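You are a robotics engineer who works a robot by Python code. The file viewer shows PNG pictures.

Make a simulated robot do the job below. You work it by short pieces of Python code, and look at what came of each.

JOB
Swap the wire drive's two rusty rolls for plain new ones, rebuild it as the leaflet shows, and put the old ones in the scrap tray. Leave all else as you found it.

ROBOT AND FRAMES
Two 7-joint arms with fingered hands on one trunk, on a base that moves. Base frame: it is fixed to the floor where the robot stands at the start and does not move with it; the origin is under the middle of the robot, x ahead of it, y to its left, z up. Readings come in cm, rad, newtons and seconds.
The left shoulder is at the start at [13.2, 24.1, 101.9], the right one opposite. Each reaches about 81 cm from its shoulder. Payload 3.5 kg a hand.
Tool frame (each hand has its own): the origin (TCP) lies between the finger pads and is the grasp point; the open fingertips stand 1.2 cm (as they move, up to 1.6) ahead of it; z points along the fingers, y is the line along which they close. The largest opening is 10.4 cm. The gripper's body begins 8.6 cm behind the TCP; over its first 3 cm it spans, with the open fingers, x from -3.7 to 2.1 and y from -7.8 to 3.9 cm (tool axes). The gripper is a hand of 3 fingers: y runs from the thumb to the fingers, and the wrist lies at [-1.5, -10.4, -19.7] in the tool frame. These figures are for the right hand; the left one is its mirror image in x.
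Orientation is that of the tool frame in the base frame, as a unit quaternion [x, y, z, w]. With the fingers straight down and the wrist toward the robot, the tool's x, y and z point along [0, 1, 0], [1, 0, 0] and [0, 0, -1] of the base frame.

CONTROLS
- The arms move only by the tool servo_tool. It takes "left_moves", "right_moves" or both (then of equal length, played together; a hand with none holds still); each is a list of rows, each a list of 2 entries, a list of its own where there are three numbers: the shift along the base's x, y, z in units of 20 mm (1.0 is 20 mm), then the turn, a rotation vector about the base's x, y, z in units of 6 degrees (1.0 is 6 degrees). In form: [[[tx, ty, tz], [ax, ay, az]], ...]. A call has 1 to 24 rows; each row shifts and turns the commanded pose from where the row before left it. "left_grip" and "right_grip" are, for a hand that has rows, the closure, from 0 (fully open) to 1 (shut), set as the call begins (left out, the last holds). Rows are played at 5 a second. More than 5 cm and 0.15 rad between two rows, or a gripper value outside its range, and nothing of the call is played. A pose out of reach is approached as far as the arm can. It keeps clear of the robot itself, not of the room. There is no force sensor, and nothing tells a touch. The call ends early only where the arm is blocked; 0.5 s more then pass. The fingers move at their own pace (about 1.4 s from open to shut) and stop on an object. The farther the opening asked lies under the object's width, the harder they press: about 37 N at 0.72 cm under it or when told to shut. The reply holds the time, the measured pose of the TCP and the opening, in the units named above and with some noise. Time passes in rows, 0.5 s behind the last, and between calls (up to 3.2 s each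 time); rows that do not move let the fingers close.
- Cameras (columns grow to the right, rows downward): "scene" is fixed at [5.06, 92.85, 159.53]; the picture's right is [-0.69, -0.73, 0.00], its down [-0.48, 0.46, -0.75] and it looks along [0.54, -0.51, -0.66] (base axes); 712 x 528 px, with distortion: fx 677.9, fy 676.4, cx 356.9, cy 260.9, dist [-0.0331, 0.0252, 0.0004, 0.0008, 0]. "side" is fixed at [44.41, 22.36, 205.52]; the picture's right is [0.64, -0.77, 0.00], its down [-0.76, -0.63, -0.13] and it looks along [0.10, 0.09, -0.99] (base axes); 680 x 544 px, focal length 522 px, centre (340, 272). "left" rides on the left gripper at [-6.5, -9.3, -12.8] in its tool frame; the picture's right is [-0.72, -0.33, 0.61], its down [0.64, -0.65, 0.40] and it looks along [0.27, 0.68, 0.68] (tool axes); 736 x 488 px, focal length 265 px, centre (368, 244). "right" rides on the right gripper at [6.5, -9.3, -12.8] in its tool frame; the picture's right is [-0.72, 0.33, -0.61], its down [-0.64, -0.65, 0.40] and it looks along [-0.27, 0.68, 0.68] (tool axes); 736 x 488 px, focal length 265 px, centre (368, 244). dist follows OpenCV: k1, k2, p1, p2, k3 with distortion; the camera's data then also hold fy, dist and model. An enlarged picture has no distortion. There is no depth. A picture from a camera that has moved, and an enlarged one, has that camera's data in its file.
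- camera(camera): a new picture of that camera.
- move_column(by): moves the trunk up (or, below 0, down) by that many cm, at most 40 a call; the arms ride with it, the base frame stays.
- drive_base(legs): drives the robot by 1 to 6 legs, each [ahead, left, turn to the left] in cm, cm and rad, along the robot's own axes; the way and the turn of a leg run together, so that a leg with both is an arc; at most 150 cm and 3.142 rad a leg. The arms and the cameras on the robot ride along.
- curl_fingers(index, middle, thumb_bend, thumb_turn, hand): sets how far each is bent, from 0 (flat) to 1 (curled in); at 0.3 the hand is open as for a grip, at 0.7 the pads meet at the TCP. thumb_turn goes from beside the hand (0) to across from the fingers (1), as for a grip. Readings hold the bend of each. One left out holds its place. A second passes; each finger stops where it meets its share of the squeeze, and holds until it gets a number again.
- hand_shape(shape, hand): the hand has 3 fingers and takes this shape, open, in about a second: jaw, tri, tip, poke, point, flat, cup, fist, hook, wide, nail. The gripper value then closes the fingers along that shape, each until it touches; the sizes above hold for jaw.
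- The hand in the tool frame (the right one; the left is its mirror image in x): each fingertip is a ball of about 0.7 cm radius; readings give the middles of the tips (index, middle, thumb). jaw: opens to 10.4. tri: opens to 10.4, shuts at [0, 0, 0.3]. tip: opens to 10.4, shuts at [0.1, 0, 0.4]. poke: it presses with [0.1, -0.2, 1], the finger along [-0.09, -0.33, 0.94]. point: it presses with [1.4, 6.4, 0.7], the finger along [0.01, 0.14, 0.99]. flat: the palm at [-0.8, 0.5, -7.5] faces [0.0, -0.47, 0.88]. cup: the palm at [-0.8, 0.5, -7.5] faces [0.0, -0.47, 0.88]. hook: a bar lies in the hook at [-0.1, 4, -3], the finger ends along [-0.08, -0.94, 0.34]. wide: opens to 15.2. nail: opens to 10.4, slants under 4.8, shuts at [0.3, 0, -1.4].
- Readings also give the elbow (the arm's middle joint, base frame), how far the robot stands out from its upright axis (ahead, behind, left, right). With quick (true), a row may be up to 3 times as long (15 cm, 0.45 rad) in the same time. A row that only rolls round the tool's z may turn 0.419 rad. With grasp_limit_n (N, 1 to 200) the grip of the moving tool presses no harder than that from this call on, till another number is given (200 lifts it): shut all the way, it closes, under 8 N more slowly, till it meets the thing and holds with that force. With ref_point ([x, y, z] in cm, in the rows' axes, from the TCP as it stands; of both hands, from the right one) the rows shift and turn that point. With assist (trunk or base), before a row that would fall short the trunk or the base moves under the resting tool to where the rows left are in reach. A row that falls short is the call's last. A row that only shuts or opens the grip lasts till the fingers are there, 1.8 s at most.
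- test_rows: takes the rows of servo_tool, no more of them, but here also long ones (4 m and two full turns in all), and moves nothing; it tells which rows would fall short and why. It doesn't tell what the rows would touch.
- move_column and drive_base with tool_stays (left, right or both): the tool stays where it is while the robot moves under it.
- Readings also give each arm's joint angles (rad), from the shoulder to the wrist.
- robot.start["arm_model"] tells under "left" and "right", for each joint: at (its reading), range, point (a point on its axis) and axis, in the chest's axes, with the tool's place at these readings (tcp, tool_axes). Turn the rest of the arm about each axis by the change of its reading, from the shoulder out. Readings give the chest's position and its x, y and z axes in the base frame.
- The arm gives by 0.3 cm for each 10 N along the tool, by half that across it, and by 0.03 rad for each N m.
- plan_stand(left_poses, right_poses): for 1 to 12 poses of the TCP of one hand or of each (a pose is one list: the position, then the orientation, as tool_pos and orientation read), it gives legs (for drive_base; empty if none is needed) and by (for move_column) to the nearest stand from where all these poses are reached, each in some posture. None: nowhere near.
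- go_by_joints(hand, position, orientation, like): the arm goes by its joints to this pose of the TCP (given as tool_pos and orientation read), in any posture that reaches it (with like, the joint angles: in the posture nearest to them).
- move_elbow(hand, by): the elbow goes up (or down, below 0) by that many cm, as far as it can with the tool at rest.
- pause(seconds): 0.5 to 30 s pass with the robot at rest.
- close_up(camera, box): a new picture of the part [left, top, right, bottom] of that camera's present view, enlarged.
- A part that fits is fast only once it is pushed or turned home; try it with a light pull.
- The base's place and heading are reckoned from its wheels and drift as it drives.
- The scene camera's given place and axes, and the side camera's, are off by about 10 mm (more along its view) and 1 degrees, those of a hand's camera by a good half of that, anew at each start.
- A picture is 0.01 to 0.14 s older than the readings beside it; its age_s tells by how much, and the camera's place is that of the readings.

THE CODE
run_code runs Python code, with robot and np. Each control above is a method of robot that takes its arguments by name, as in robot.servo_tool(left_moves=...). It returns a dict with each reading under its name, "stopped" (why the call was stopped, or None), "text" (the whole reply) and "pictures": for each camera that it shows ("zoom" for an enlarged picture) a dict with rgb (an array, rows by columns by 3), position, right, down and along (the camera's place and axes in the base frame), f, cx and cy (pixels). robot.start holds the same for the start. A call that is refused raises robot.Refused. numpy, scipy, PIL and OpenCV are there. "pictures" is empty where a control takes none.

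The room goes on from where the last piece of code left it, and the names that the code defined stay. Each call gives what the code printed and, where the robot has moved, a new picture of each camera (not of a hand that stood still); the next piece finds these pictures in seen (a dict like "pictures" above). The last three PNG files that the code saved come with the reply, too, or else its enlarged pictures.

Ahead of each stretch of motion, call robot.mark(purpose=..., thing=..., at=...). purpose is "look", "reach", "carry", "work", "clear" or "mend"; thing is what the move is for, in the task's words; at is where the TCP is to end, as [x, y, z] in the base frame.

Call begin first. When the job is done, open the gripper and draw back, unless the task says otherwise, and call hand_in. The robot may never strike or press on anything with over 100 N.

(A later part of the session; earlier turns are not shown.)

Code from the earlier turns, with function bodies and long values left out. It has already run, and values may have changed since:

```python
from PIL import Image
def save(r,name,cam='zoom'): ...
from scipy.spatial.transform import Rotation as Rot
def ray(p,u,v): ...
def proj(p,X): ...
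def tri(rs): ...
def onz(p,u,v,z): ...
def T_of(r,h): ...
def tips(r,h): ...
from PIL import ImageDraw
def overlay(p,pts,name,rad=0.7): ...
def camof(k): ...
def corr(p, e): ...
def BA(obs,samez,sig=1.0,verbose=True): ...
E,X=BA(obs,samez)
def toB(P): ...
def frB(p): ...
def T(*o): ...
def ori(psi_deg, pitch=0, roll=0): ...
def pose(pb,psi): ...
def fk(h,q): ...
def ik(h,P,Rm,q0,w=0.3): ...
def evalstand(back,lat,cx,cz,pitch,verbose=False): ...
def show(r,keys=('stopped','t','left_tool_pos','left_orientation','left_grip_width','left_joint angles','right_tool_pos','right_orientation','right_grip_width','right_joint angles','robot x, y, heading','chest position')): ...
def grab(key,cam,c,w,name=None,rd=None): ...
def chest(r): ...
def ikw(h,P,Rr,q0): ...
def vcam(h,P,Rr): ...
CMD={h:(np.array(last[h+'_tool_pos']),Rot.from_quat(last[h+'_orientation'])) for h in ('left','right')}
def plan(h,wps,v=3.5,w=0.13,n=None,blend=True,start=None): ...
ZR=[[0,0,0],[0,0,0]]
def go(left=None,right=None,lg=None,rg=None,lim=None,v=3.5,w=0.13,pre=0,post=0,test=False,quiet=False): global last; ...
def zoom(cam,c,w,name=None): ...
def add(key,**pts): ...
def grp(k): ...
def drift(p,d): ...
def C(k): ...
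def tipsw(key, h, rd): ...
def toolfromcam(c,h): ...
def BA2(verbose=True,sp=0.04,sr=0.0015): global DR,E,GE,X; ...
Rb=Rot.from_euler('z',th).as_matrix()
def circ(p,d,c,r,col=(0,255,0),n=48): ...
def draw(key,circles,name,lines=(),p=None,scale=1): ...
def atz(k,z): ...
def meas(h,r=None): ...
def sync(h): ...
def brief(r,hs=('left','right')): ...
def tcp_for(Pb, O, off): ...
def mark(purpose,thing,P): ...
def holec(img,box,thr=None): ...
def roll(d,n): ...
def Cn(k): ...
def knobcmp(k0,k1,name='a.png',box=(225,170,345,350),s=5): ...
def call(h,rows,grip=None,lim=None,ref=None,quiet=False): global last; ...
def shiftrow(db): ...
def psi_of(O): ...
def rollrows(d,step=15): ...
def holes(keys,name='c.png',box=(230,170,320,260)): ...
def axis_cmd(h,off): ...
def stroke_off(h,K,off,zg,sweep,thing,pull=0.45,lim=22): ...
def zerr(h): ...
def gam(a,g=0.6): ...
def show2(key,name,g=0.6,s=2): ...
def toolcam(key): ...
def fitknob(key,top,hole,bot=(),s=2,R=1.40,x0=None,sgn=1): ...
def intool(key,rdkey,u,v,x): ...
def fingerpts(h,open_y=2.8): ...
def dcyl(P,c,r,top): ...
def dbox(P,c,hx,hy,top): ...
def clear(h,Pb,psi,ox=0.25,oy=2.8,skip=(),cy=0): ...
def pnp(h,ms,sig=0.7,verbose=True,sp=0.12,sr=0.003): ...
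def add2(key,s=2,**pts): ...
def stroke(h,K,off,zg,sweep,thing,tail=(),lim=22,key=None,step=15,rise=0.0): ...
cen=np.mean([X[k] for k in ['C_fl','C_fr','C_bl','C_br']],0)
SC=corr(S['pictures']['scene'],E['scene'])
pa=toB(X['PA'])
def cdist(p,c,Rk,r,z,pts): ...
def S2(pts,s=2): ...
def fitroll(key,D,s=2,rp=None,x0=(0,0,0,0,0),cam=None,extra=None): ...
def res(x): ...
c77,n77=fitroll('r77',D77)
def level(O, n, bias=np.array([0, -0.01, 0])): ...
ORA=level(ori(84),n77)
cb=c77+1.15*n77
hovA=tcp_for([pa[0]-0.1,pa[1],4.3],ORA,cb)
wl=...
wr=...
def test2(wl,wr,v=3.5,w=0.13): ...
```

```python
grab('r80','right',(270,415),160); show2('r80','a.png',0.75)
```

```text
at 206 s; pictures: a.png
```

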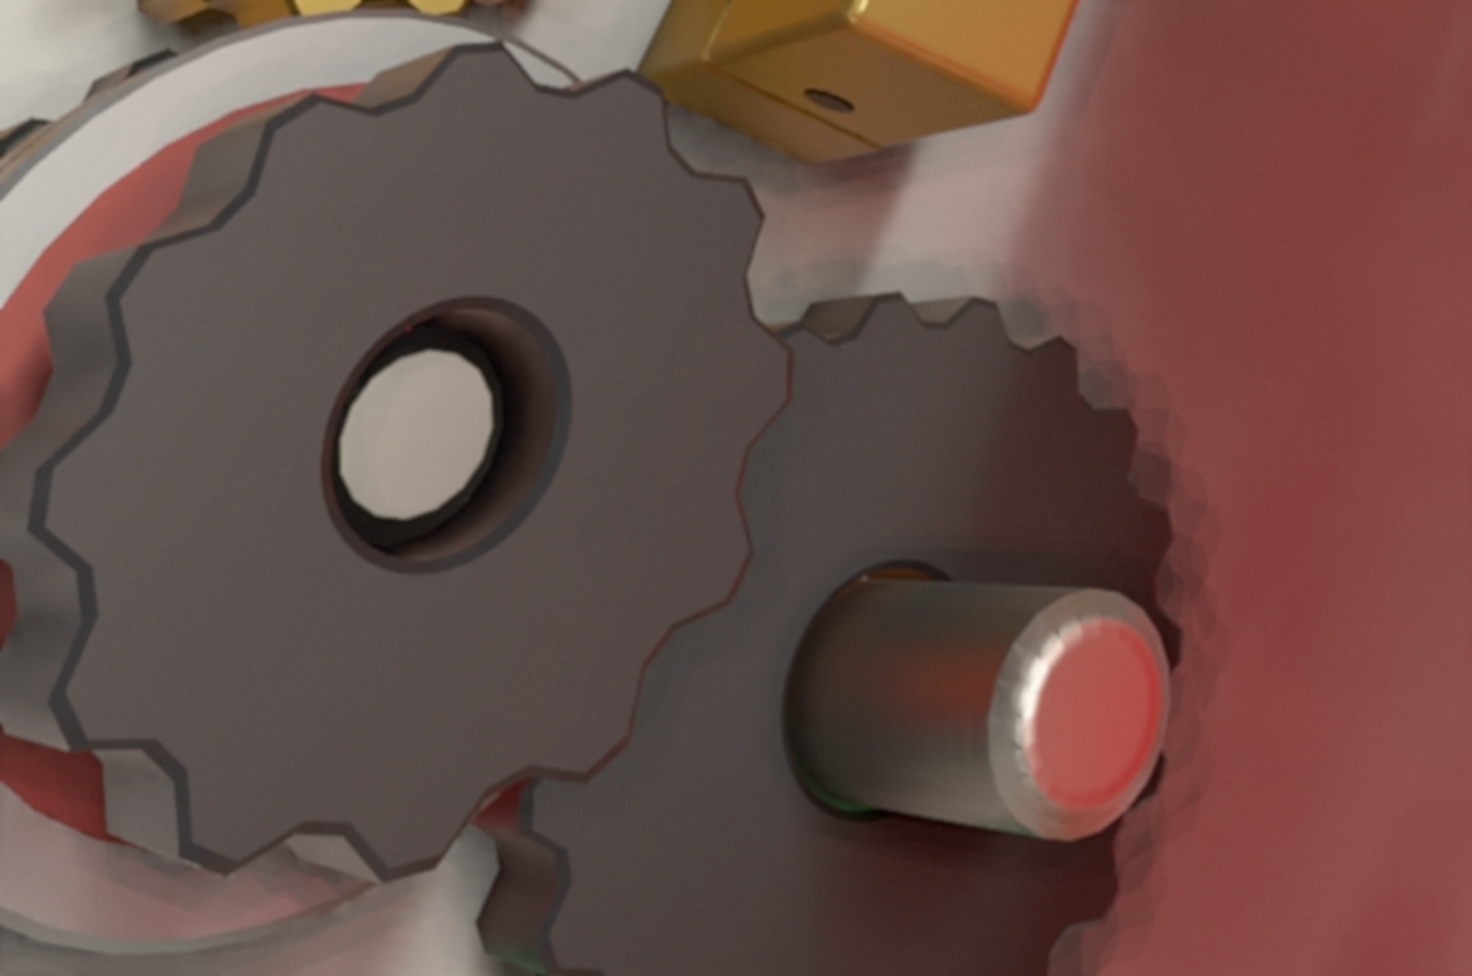

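```python
P,O,camf=pnp('right',[('r79','BA',(674,181),2),('r79','G',(267,512),2),('r80','BB',(446,434),2),('r80','PB',(1094,714),2)],sig=1.0)
D78=dict(near=[(550,140),(500,215),(475,310),(475,400),(495,500),(548,620)],far=[(620,100),(680,86),(920,210),(1035,450),(1044,530),(1041,590)],
 ring=[(720,201),(650,226),(603,295),(592,370),(603,455),(640,545),(686,607)],bot=[(435,207),(372,290),(343,390),(344,490),(371,600),(416,695),(455,742)],
 hole=[(757,330),(712,355),(695,410),(711,475),(751,522),(801,540),(846,510),(859,455),(844,398),(806,349)])
c78,n78=fitroll('r78',D78)
top=P+O.apply(c78); ax=O.apply(n78); print('roll top',toB(top).round(2),'axis',(ax@Rb).round(3),'bottom',toB(top+1.2*ax).round(2),'pin',pa.round(2))
c=camf('r78'); print('gear hole',toB(onz(c,*S2((295,677)),cen[2]+1.1)).round(2))
cs=Cn('sc78'); print('scene pinB',toB(onz(cs,479,121,X['PB'][2])).round(2),'BA',toB(onz(cs,510,301,X['BA'][2])).round(2),toB(X['BA']).round(2))
cir=lambda c,r,z:(c,r)
im=Image.fromarray(gam(cs['rgb'],0.75)).resize((1424,1056),Image.BICUBIC); d=ImageDraw.Draw(im)
def ring(d,p,c,ax,r,s=2,col=(0,255,0)):
    ax=np.array(ax,float); u=np.cross(ax,[1,0,0]); u/=np.linalg.norm(u); v=np.cross(ax,u); t=np.linspace(0,2*np.pi,60)
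    uv=(proj(p,c+r*(np.outer(np.cos(t),u)+np.outer(np.sin(t),v))).T+.5)*s-.5
    d.line([tuple(q) for q in uv],fill=col)
ring(d,cs,top,ax,1.83); ring(d,cs,top,ax,0.54); ring(d,cs,top+1.12*ax,ax,1.857); ring(d,cs,X['PA'],[0,0,1],0.5,col=(0,255,255)); ring(d,cs,atz('PA',1.1),[0,0,1],0.5,col=(0,255,255)); ring(d,cs,X['PB'],[0,0,1],0.36,col=(0,255,255))
im.crop((400,150,1100,850)).resize((1400,1400),Image.BICUBIC).save('a.png')
```

```text
pnp [1.67 3.67 5.41] shift [ 0.17 -0.    0.06] [-0.01  0.03 -0.03] sd [0.01 0.01 0.03] res [ 1.2 -0.9 -0.4  1.4  0.2 -0.1 -0.5 -0.1] vs cmd [ 0.08  0.13 -0.06] [ 0.15  0.12 -0.27]
r78 top centre [0.06 0.09 0.05] axis [ 0.034 -0.038  0.999] tilt 2.9 rms 0.75 sd [0.007 0.012 0.016 0.003 0.003]
roll top [1.62 3.77 5.36] axis [-0.006  0.002 -1.   ] bottom [1.61 3.77 4.16] pin [1.64 3.61 3.38]
gear hole [1.61 3.59 1.1 ]
scene pinB [ 1.58 -3.5   3.39] BA [-2.17  3.6   4.27] [-2.19  3.62  4.27]
at 206 s; pictures: a.png
```

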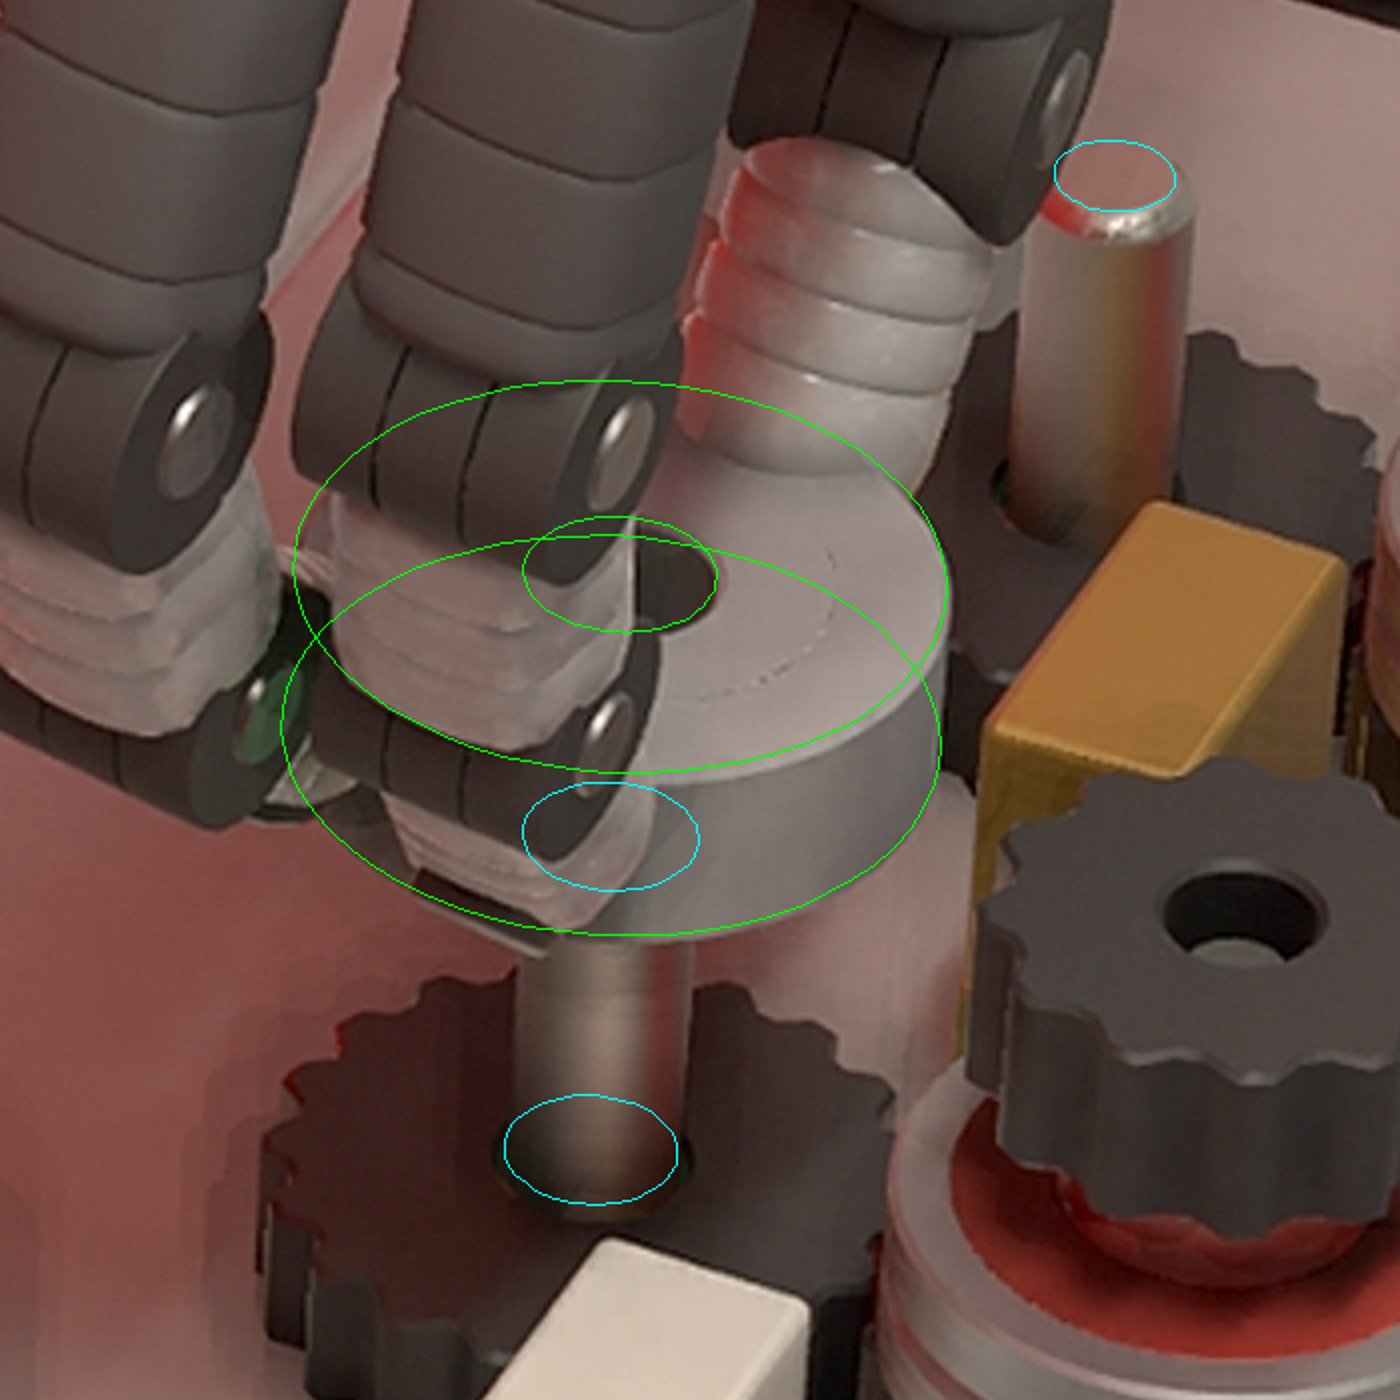

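```python
CMD['right']=(P,O); cb=c78+1.2*n78
mark('carry','first new roll',tcp_for([pa[0],pa[1],1.1],O,cb))
PL=CMD['left'][0]
go(right=[(tcp_for([1.63,3.60,3.75],O,cb),O,0.25),(tcp_for([1.63,3.60,2.55],O,cb),O,0.3)],left=[(PL+np.array([0,0,-0.5]),ori(-45),0.25)])
grab('r81','right',(368,297),123); show2('r81','a.png',0.8); grab('sc79','scene',tuple(proj(SC,frB([1.6,3.6,4]))),100,'b.png'); grab('l77','left',(368,310),200,'c.png')
```

```text
left t 207.9 B [-6.76 41.21 -2.78] err [ 0.04 -0.19  0.02] rd [-0.1  -0.01 -0.06] deg [ 0.04 -0.39 -0.21] w 2.4 tips [[-0.59, 1.79, 0.39], [1.07, 1.84, 0.31], [-0.01, -1.91, 0.3]] q [ 1.48  1.47 -1.91  1.53  2.3  -0.64 -1.23]
right t 207.9 B [1.72 3.54 3.75] err [ 0.03  0.04 -0.06] rd [-0.07 -0.03  0.18] deg [ 0.02 -0.12  0.07] w 2.46 tips [[0.48, 2.0, 0.28], [-1.16, 1.75, 0.41], [0.11, -1.87, 0.31]] q [ 1.58  0.15 -1.76  1.26  1.84 -0.7  -0.51]
at 208 s; pictures: scene, right, left, side, a.png, b.png, c.png
```

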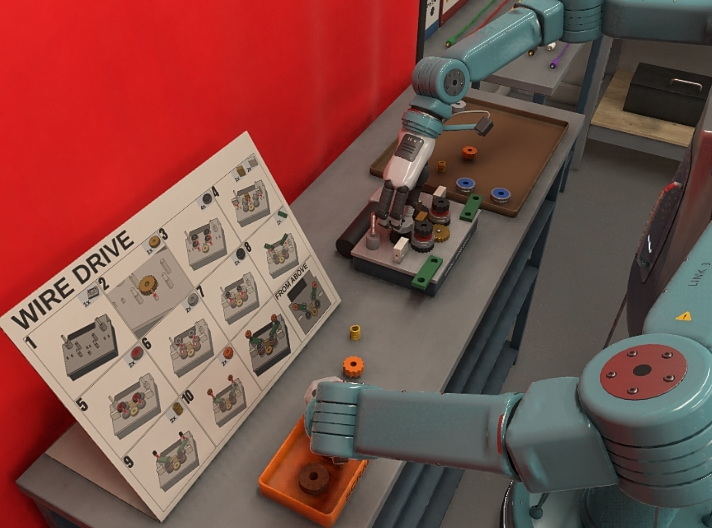

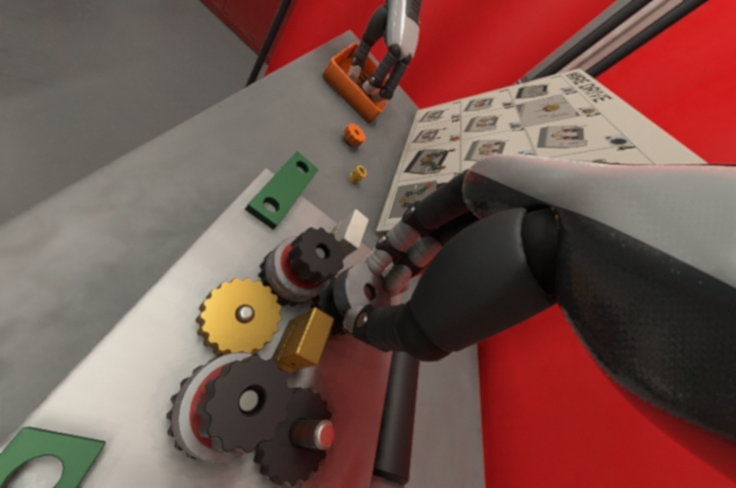

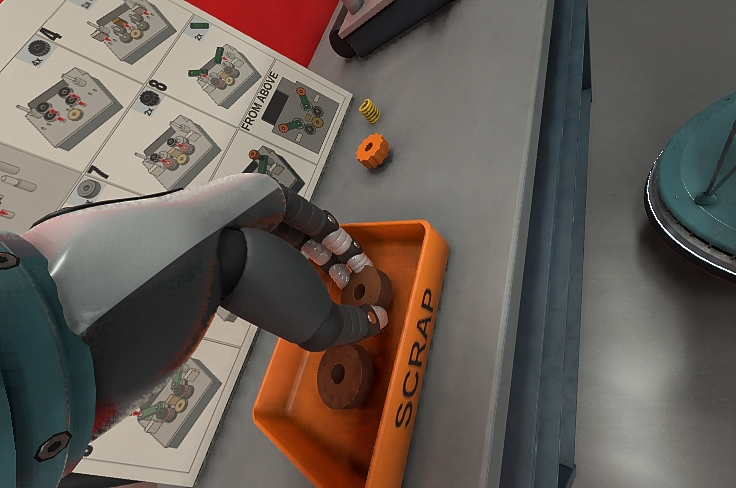

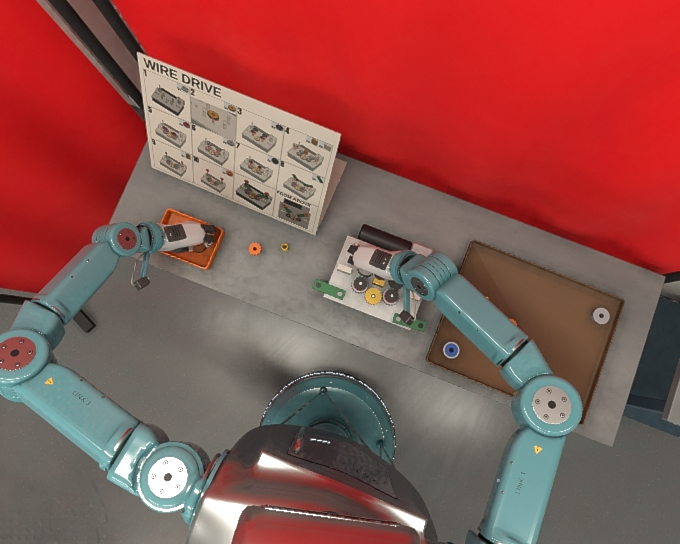

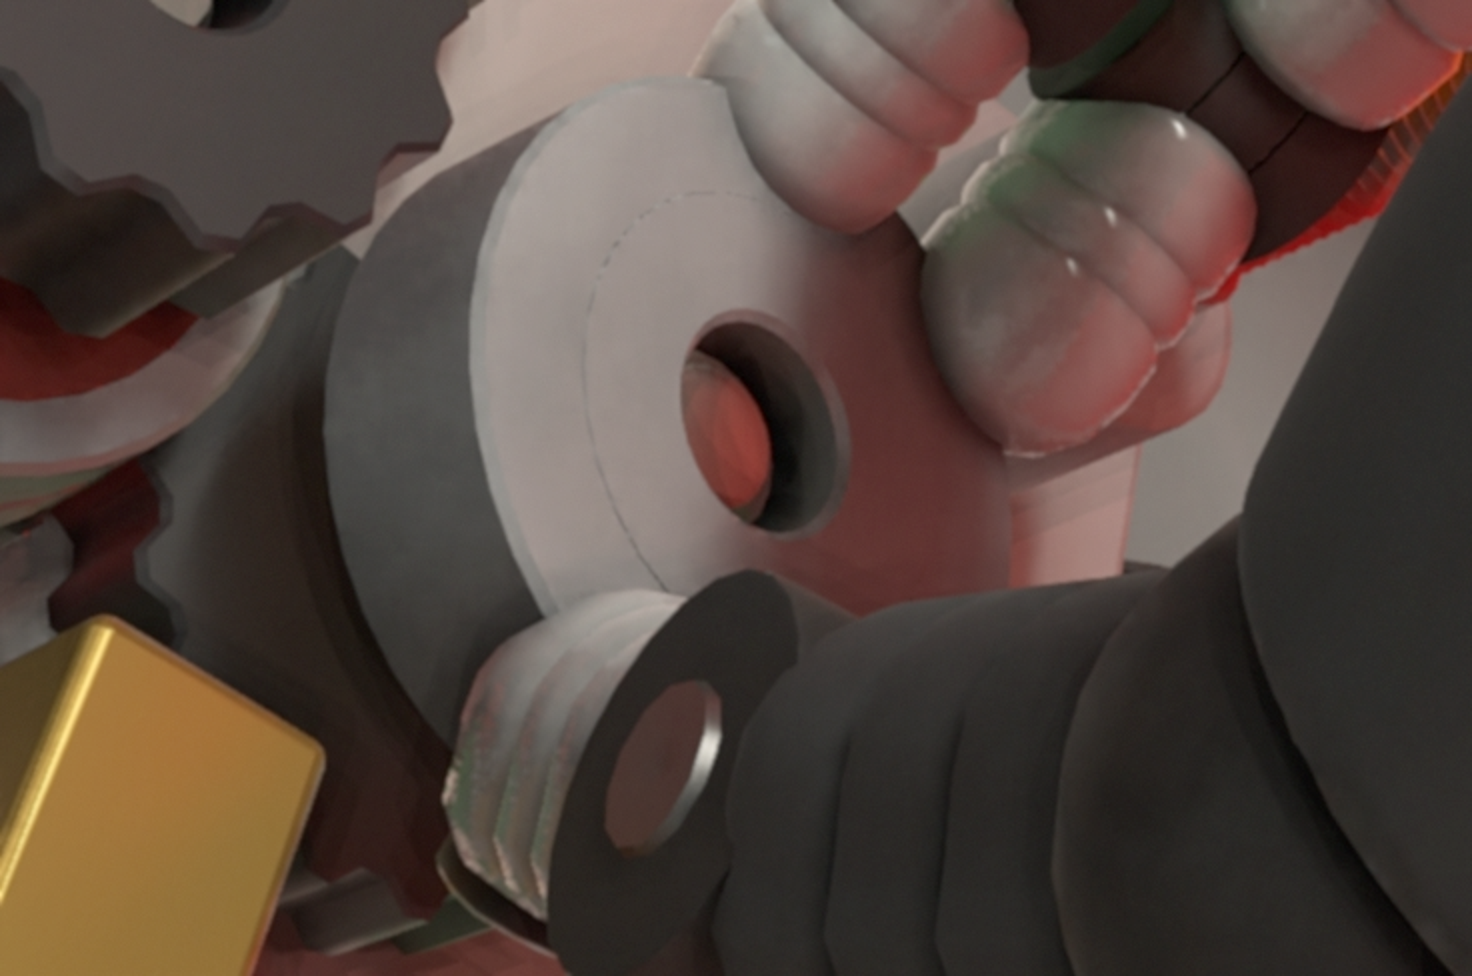

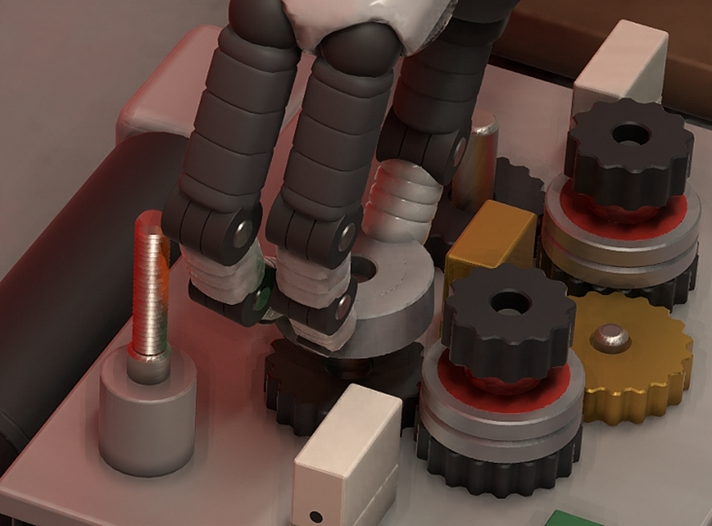

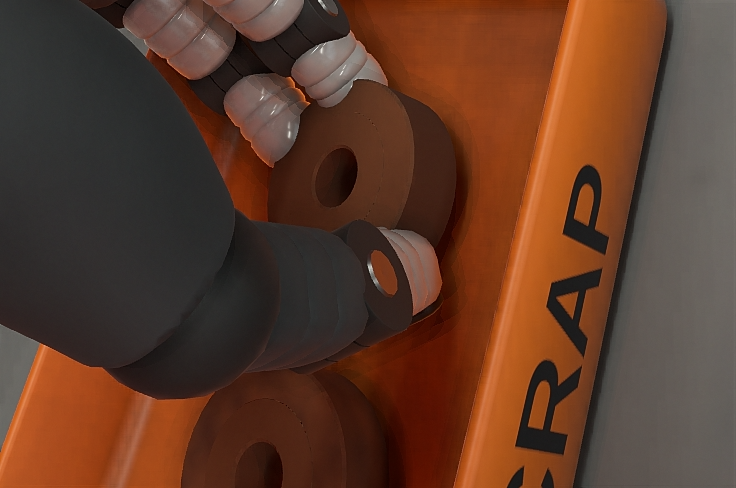

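```python
print('left roll top (tool y=0 plane)',end=' ')
p=toolcam('l77'); o,d=ray(p,336,177); q=o+d*(0.0-o[1])/d[1]; print(q.round(2),'-> bottom z',round(-2.85-q[2]-1.2,2))
PR,OR_=CMD['right']
go(right=[(PR+np.array([0,0,-1.4]),OR_,0.35)],left=[],lg=0.6)
grab('r82','right',(368,297),123); show2('r82','a.png',0.8); grab('sc80','scene',tuple(proj(SC,frB([1.6,3.6,3]))),100,'b.png'); grab('l78','left',(368,310),200,'c.png')
```

```text
left roll top (tool y=0 plane) [ 0.16  0.   -0.21] -> bottom z -3.84
left t 209.2 B [-6.77 41.23 -2.79] err [ 0.03 -0.17  0.01] rd [-0.11  0.   -0.08] deg [ 0.03 -0.37 -0.19] w 4.1 tips [[-0.53, 2.75, 0.43], [1.12, 2.7, 0.33], [-0.03, -3.02, 0.34]] q [ 1.48  1.47 -1.91  1.52  2.3  -0.64 -1.23]
right t 209.2 B [1.45 3.56 2.39] err [-0.23  0.06 -0.02] rd [-0.07 -0.05  0.02] deg [0.03 0.04 0.13] w 2.45 tips [[0.51, 1.82, 0.28], [-1.16, 1.75, 0.41], [-0.05, -2.0, 0.33]] q [ 1.55  0.14 -1.77  1.24  1.82 -0.69 -0.53]
at 209 s; pictures: scene, right, left, side, a.png, b.png, c.png
```

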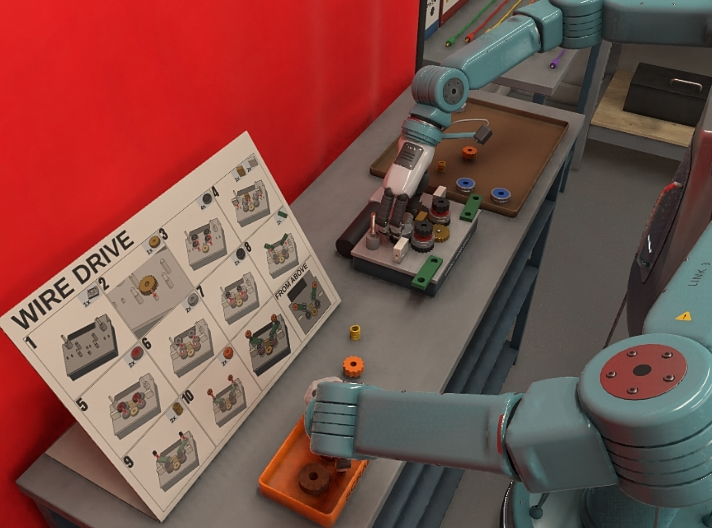

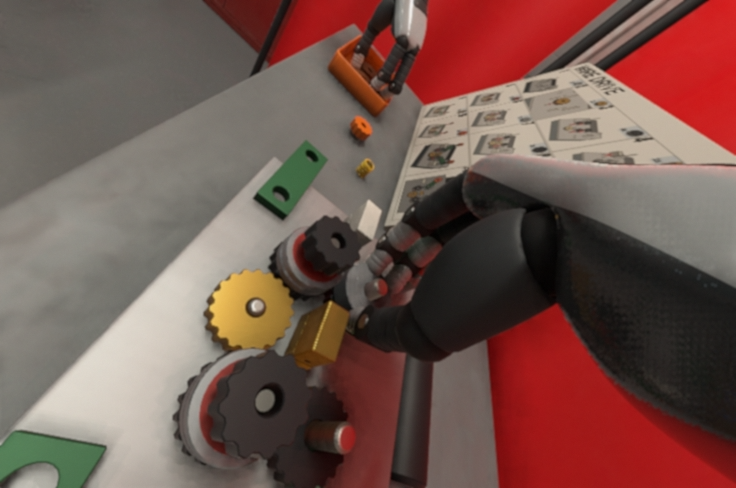

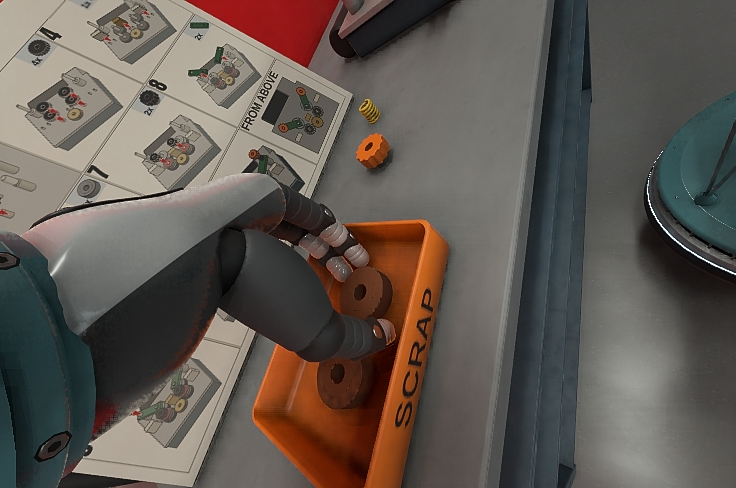

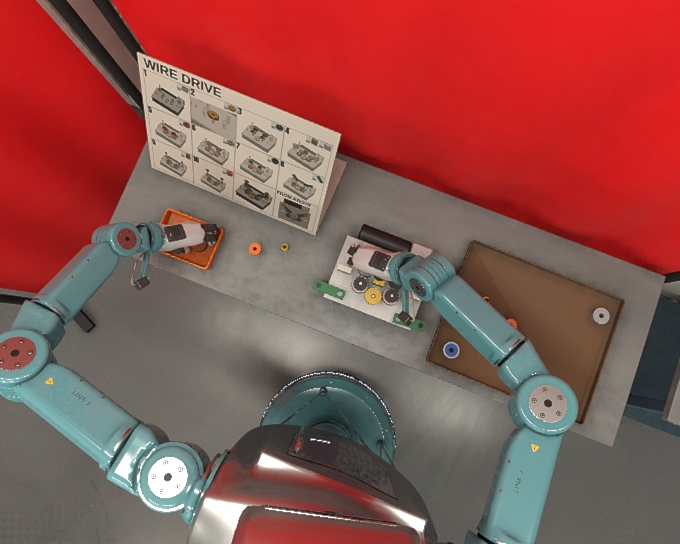

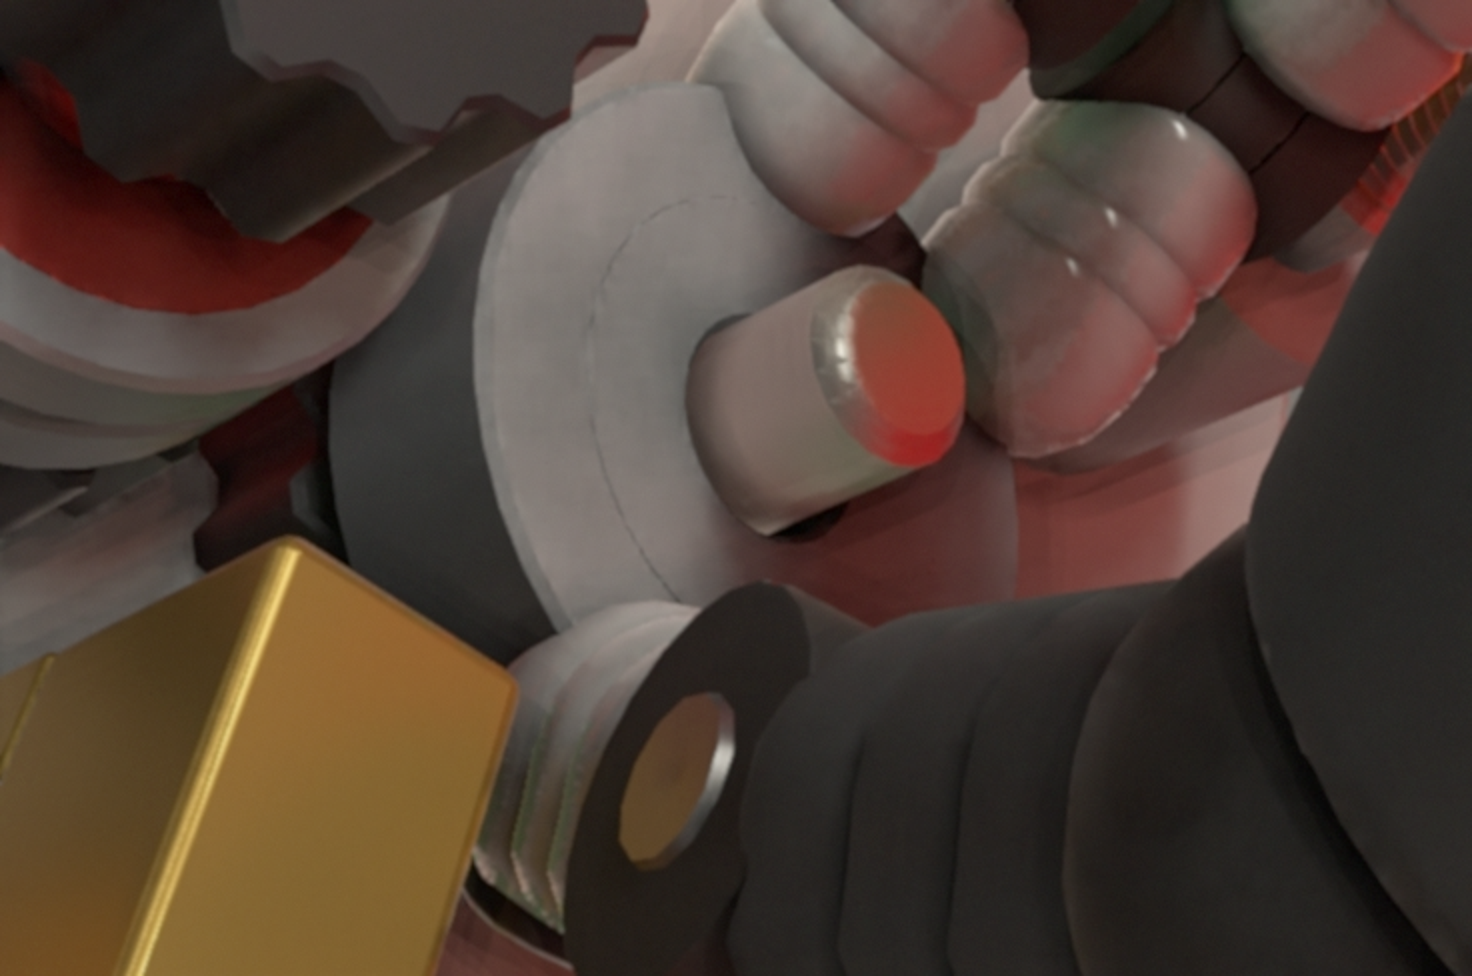

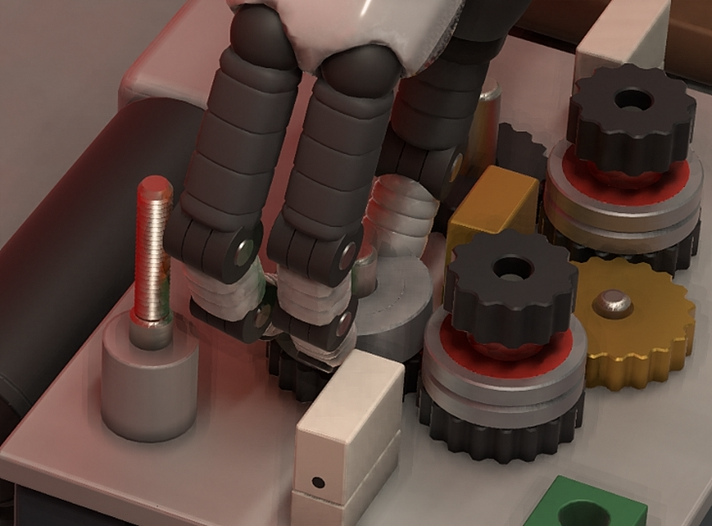

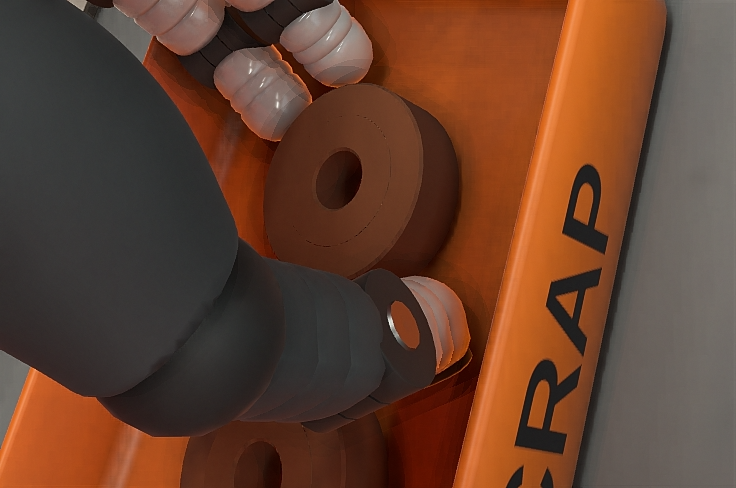

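```python
mark('clear','first new roll (right hand), scrap tray (left hand)',frB([1.6,3.5,8.8]))
PL=CMD['left'][0]
go(right=[],left=[(PL+np.array([0,0,2.6]),ori(-45),1.3),(frB([-5.5,37,4.5]),ori(-40),2.2)],rg=0.6)
grab('r83','right',(368,297),123); show2('r83','a.png',0.8); grab('sc81','scene',tuple(proj(SC,frB([1.6,3.6,3]))),100,'b.png')
```

```text
left t 210.6 B [-5.41 37.07  4.37] err [ 0.09  0.07 -0.13] rd [-0.11  0.02 -0.22] deg [ 0.2  -0.14  0.14] w 4.16 tips [[-0.53, 2.75, 0.43], [1.12, 2.7, 0.33], [-0.05, -2.91, 0.36]] q [ 1.61  1.54 -1.8   1.78  1.9  -0.72 -0.67]
right t 210.6 B [1.45 3.53 2.37] err [-0.24  0.03 -0.04] rd [-0.08 -0.07  0.  ] deg [0.02 0.08 0.13] w 4.14 tips [[0.53, 2.76, 0.38], [-1.21, 2.61, 0.26], [0.0, -2.8, 0.33]] q [ 1.55  0.14 -1.77  1.24  1.82 -0.69 -0.53]
at 211 s; pictures: scene, right, left, side, a.png, b.png
```

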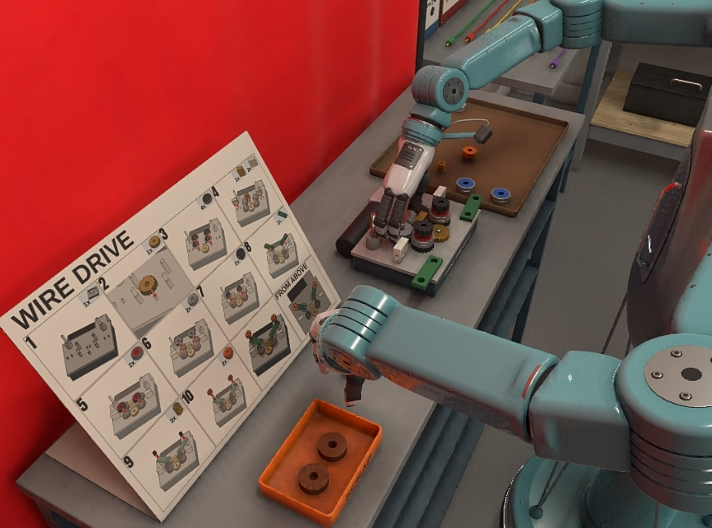

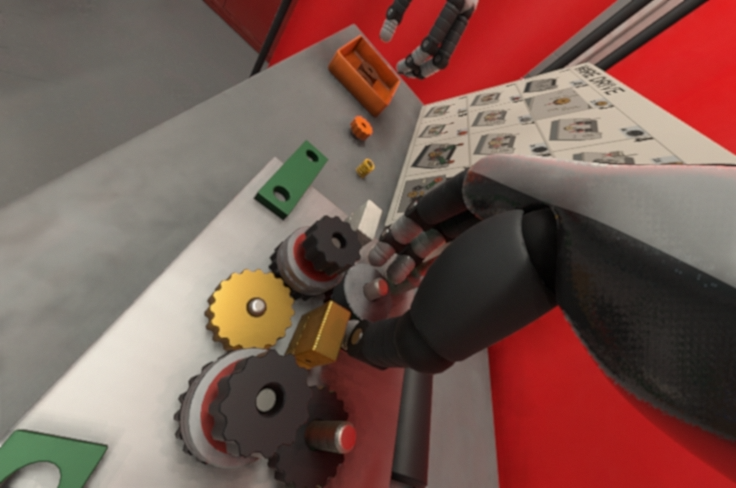

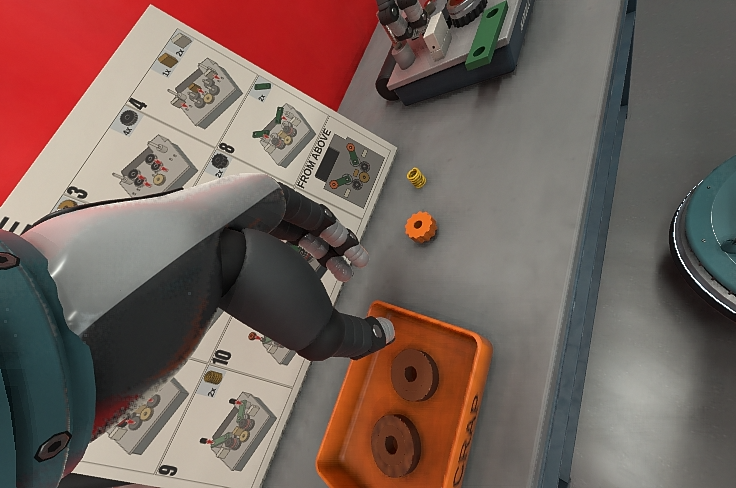

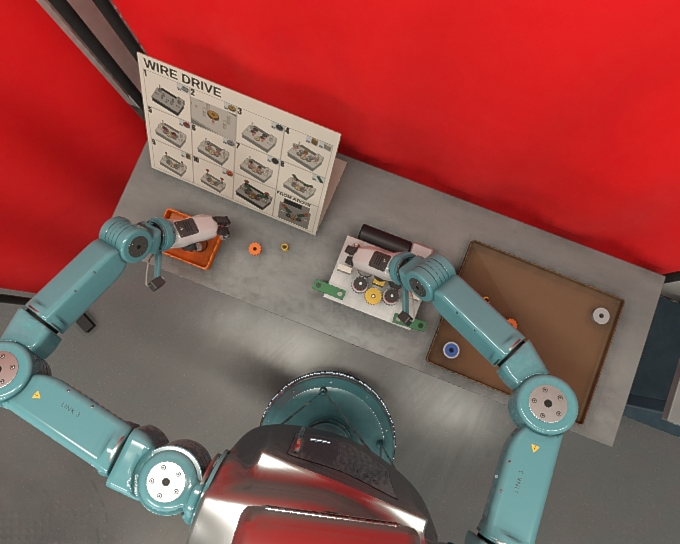

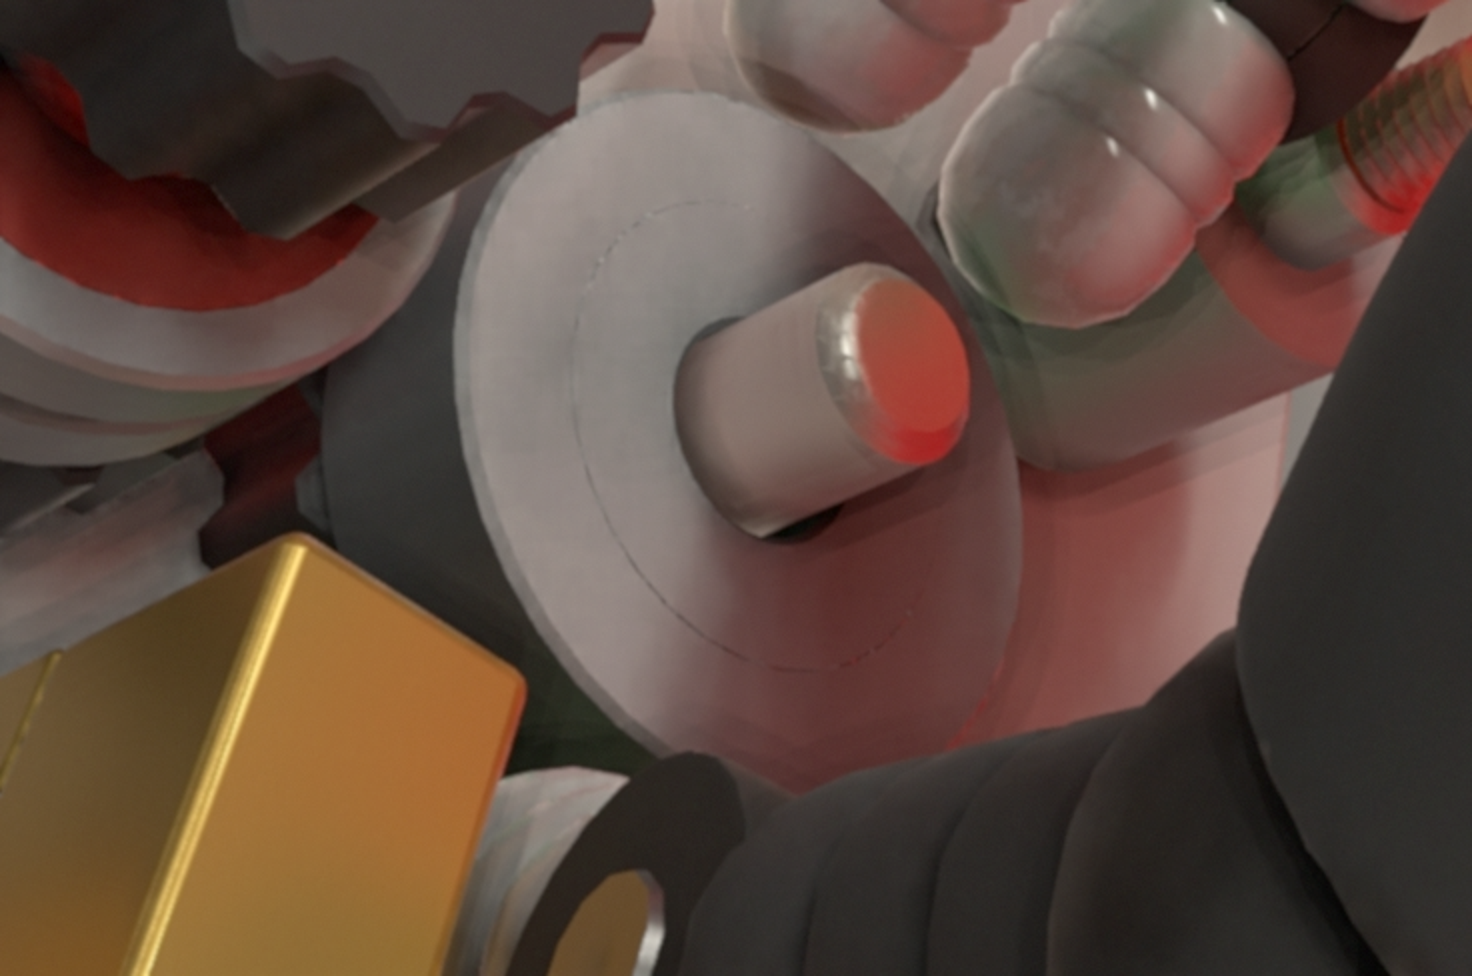

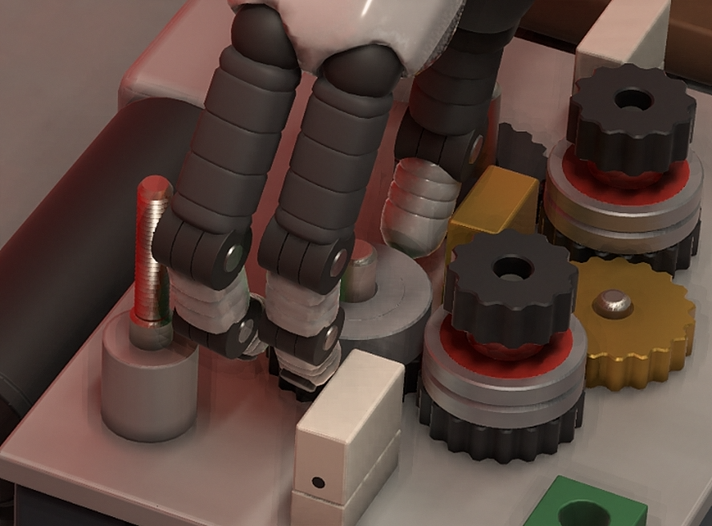

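```python
D83=dict(near=[(520,150),(475,230),(455,340),(462,450),(500,560),(560,660),(640,740)],far=[(600,102),(680,92),(780,118),(870,185),(960,310),(1010,430),(1022,540),(1000,660)],
 ring=[(700,202),(640,222),(590,285),(573,370),(585,470),(625,560),(690,632),(780,669),(850,660),(905,620)])
c,n=fitroll('r83',D83); p=toolcam('r83'); o,d=ray(p,*S2((913,368)))
# pin top = point of the ray nearest to the roll's axis
q,e=tri([(o,d),(c,n)]); print('pin over roll',((c-q)@n).round(2),e)
n2=toB(X['N2']); print(n2)
PR,OR_=CMD['right']
hov=frB([n2[0],n2[1],0.4])
wr=[(PR+np.array([0,0,2.2]),OR_,0.8),(PR+np.array([0,0,5.8]),OR_,1.8),(frB([2.2,-1,9.2]),ori(81),2.8),(frB([5,-20,8.5]),ori(60),3.6),(frB([10.5,-45,4.5]),ori(35),3.6),(hov,ori(32),2.4)]
go(right=wr,test=True)
```

```text
r83 top centre [0.08 0.14 0.23] axis [ 0.034 -0.046  0.998] tilt 3.3 rms 0.95 sd [0.01  0.017 0.022 0.003 0.003]
pin over roll 1.1 [np.float64(0.01675629058403378), np.float64(0.016756290584033082)]
[ 11.61317103 -49.47732404  -2.81855719]
right 22 every row is in reach
right fingertips at the last pose, as now bent (base frame): [[88.1, -17.9, 89.6], [89.4, -19.2, 89.7], [84.9, -22.6, 89.7]]
at 211 s; pictures: scene, side
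```

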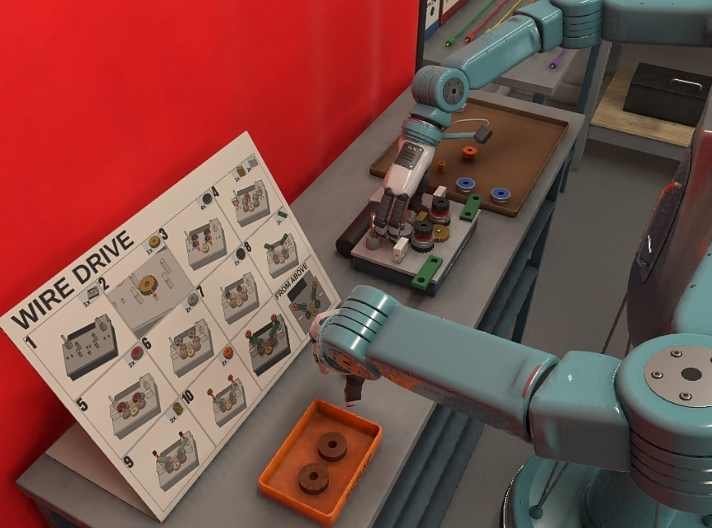

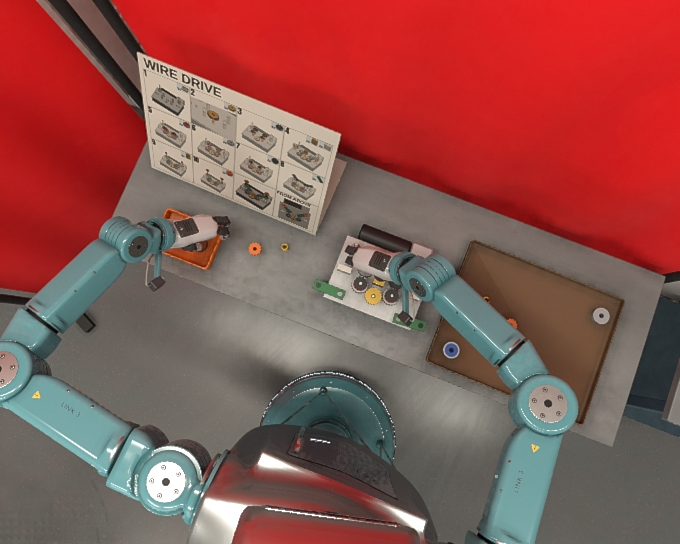

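```python
mark('reach','second new roll',frB([n2[0],n2[1],-2.9]))
go(right=wr)
grab('r84','right',(368,300),200,'a.png'); grab('sc82','scene',tuple(proj(SC,X['N2'])),90,'b.png'); grab('sc83','scene',tuple(proj(SC,frB([0,0,2]))),150,'c.png')
```

```text
right t 215.5 B [ 11.78 -49.42   0.53] err [0.17 0.05 0.13] rd [ 0.06 -0.    0.12] deg [0.08 0.06 0.42] w 4.15 tips [[0.53, 2.76, 0.38], [-1.21, 2.61, 0.26], [0.0, -2.8, 0.33]] q [ 1.44  0.91 -1.63  0.83  2.15 -0.82 -0.92]
at 215 s; pictures: scene, right, side, a.png, b.png, c.png
```

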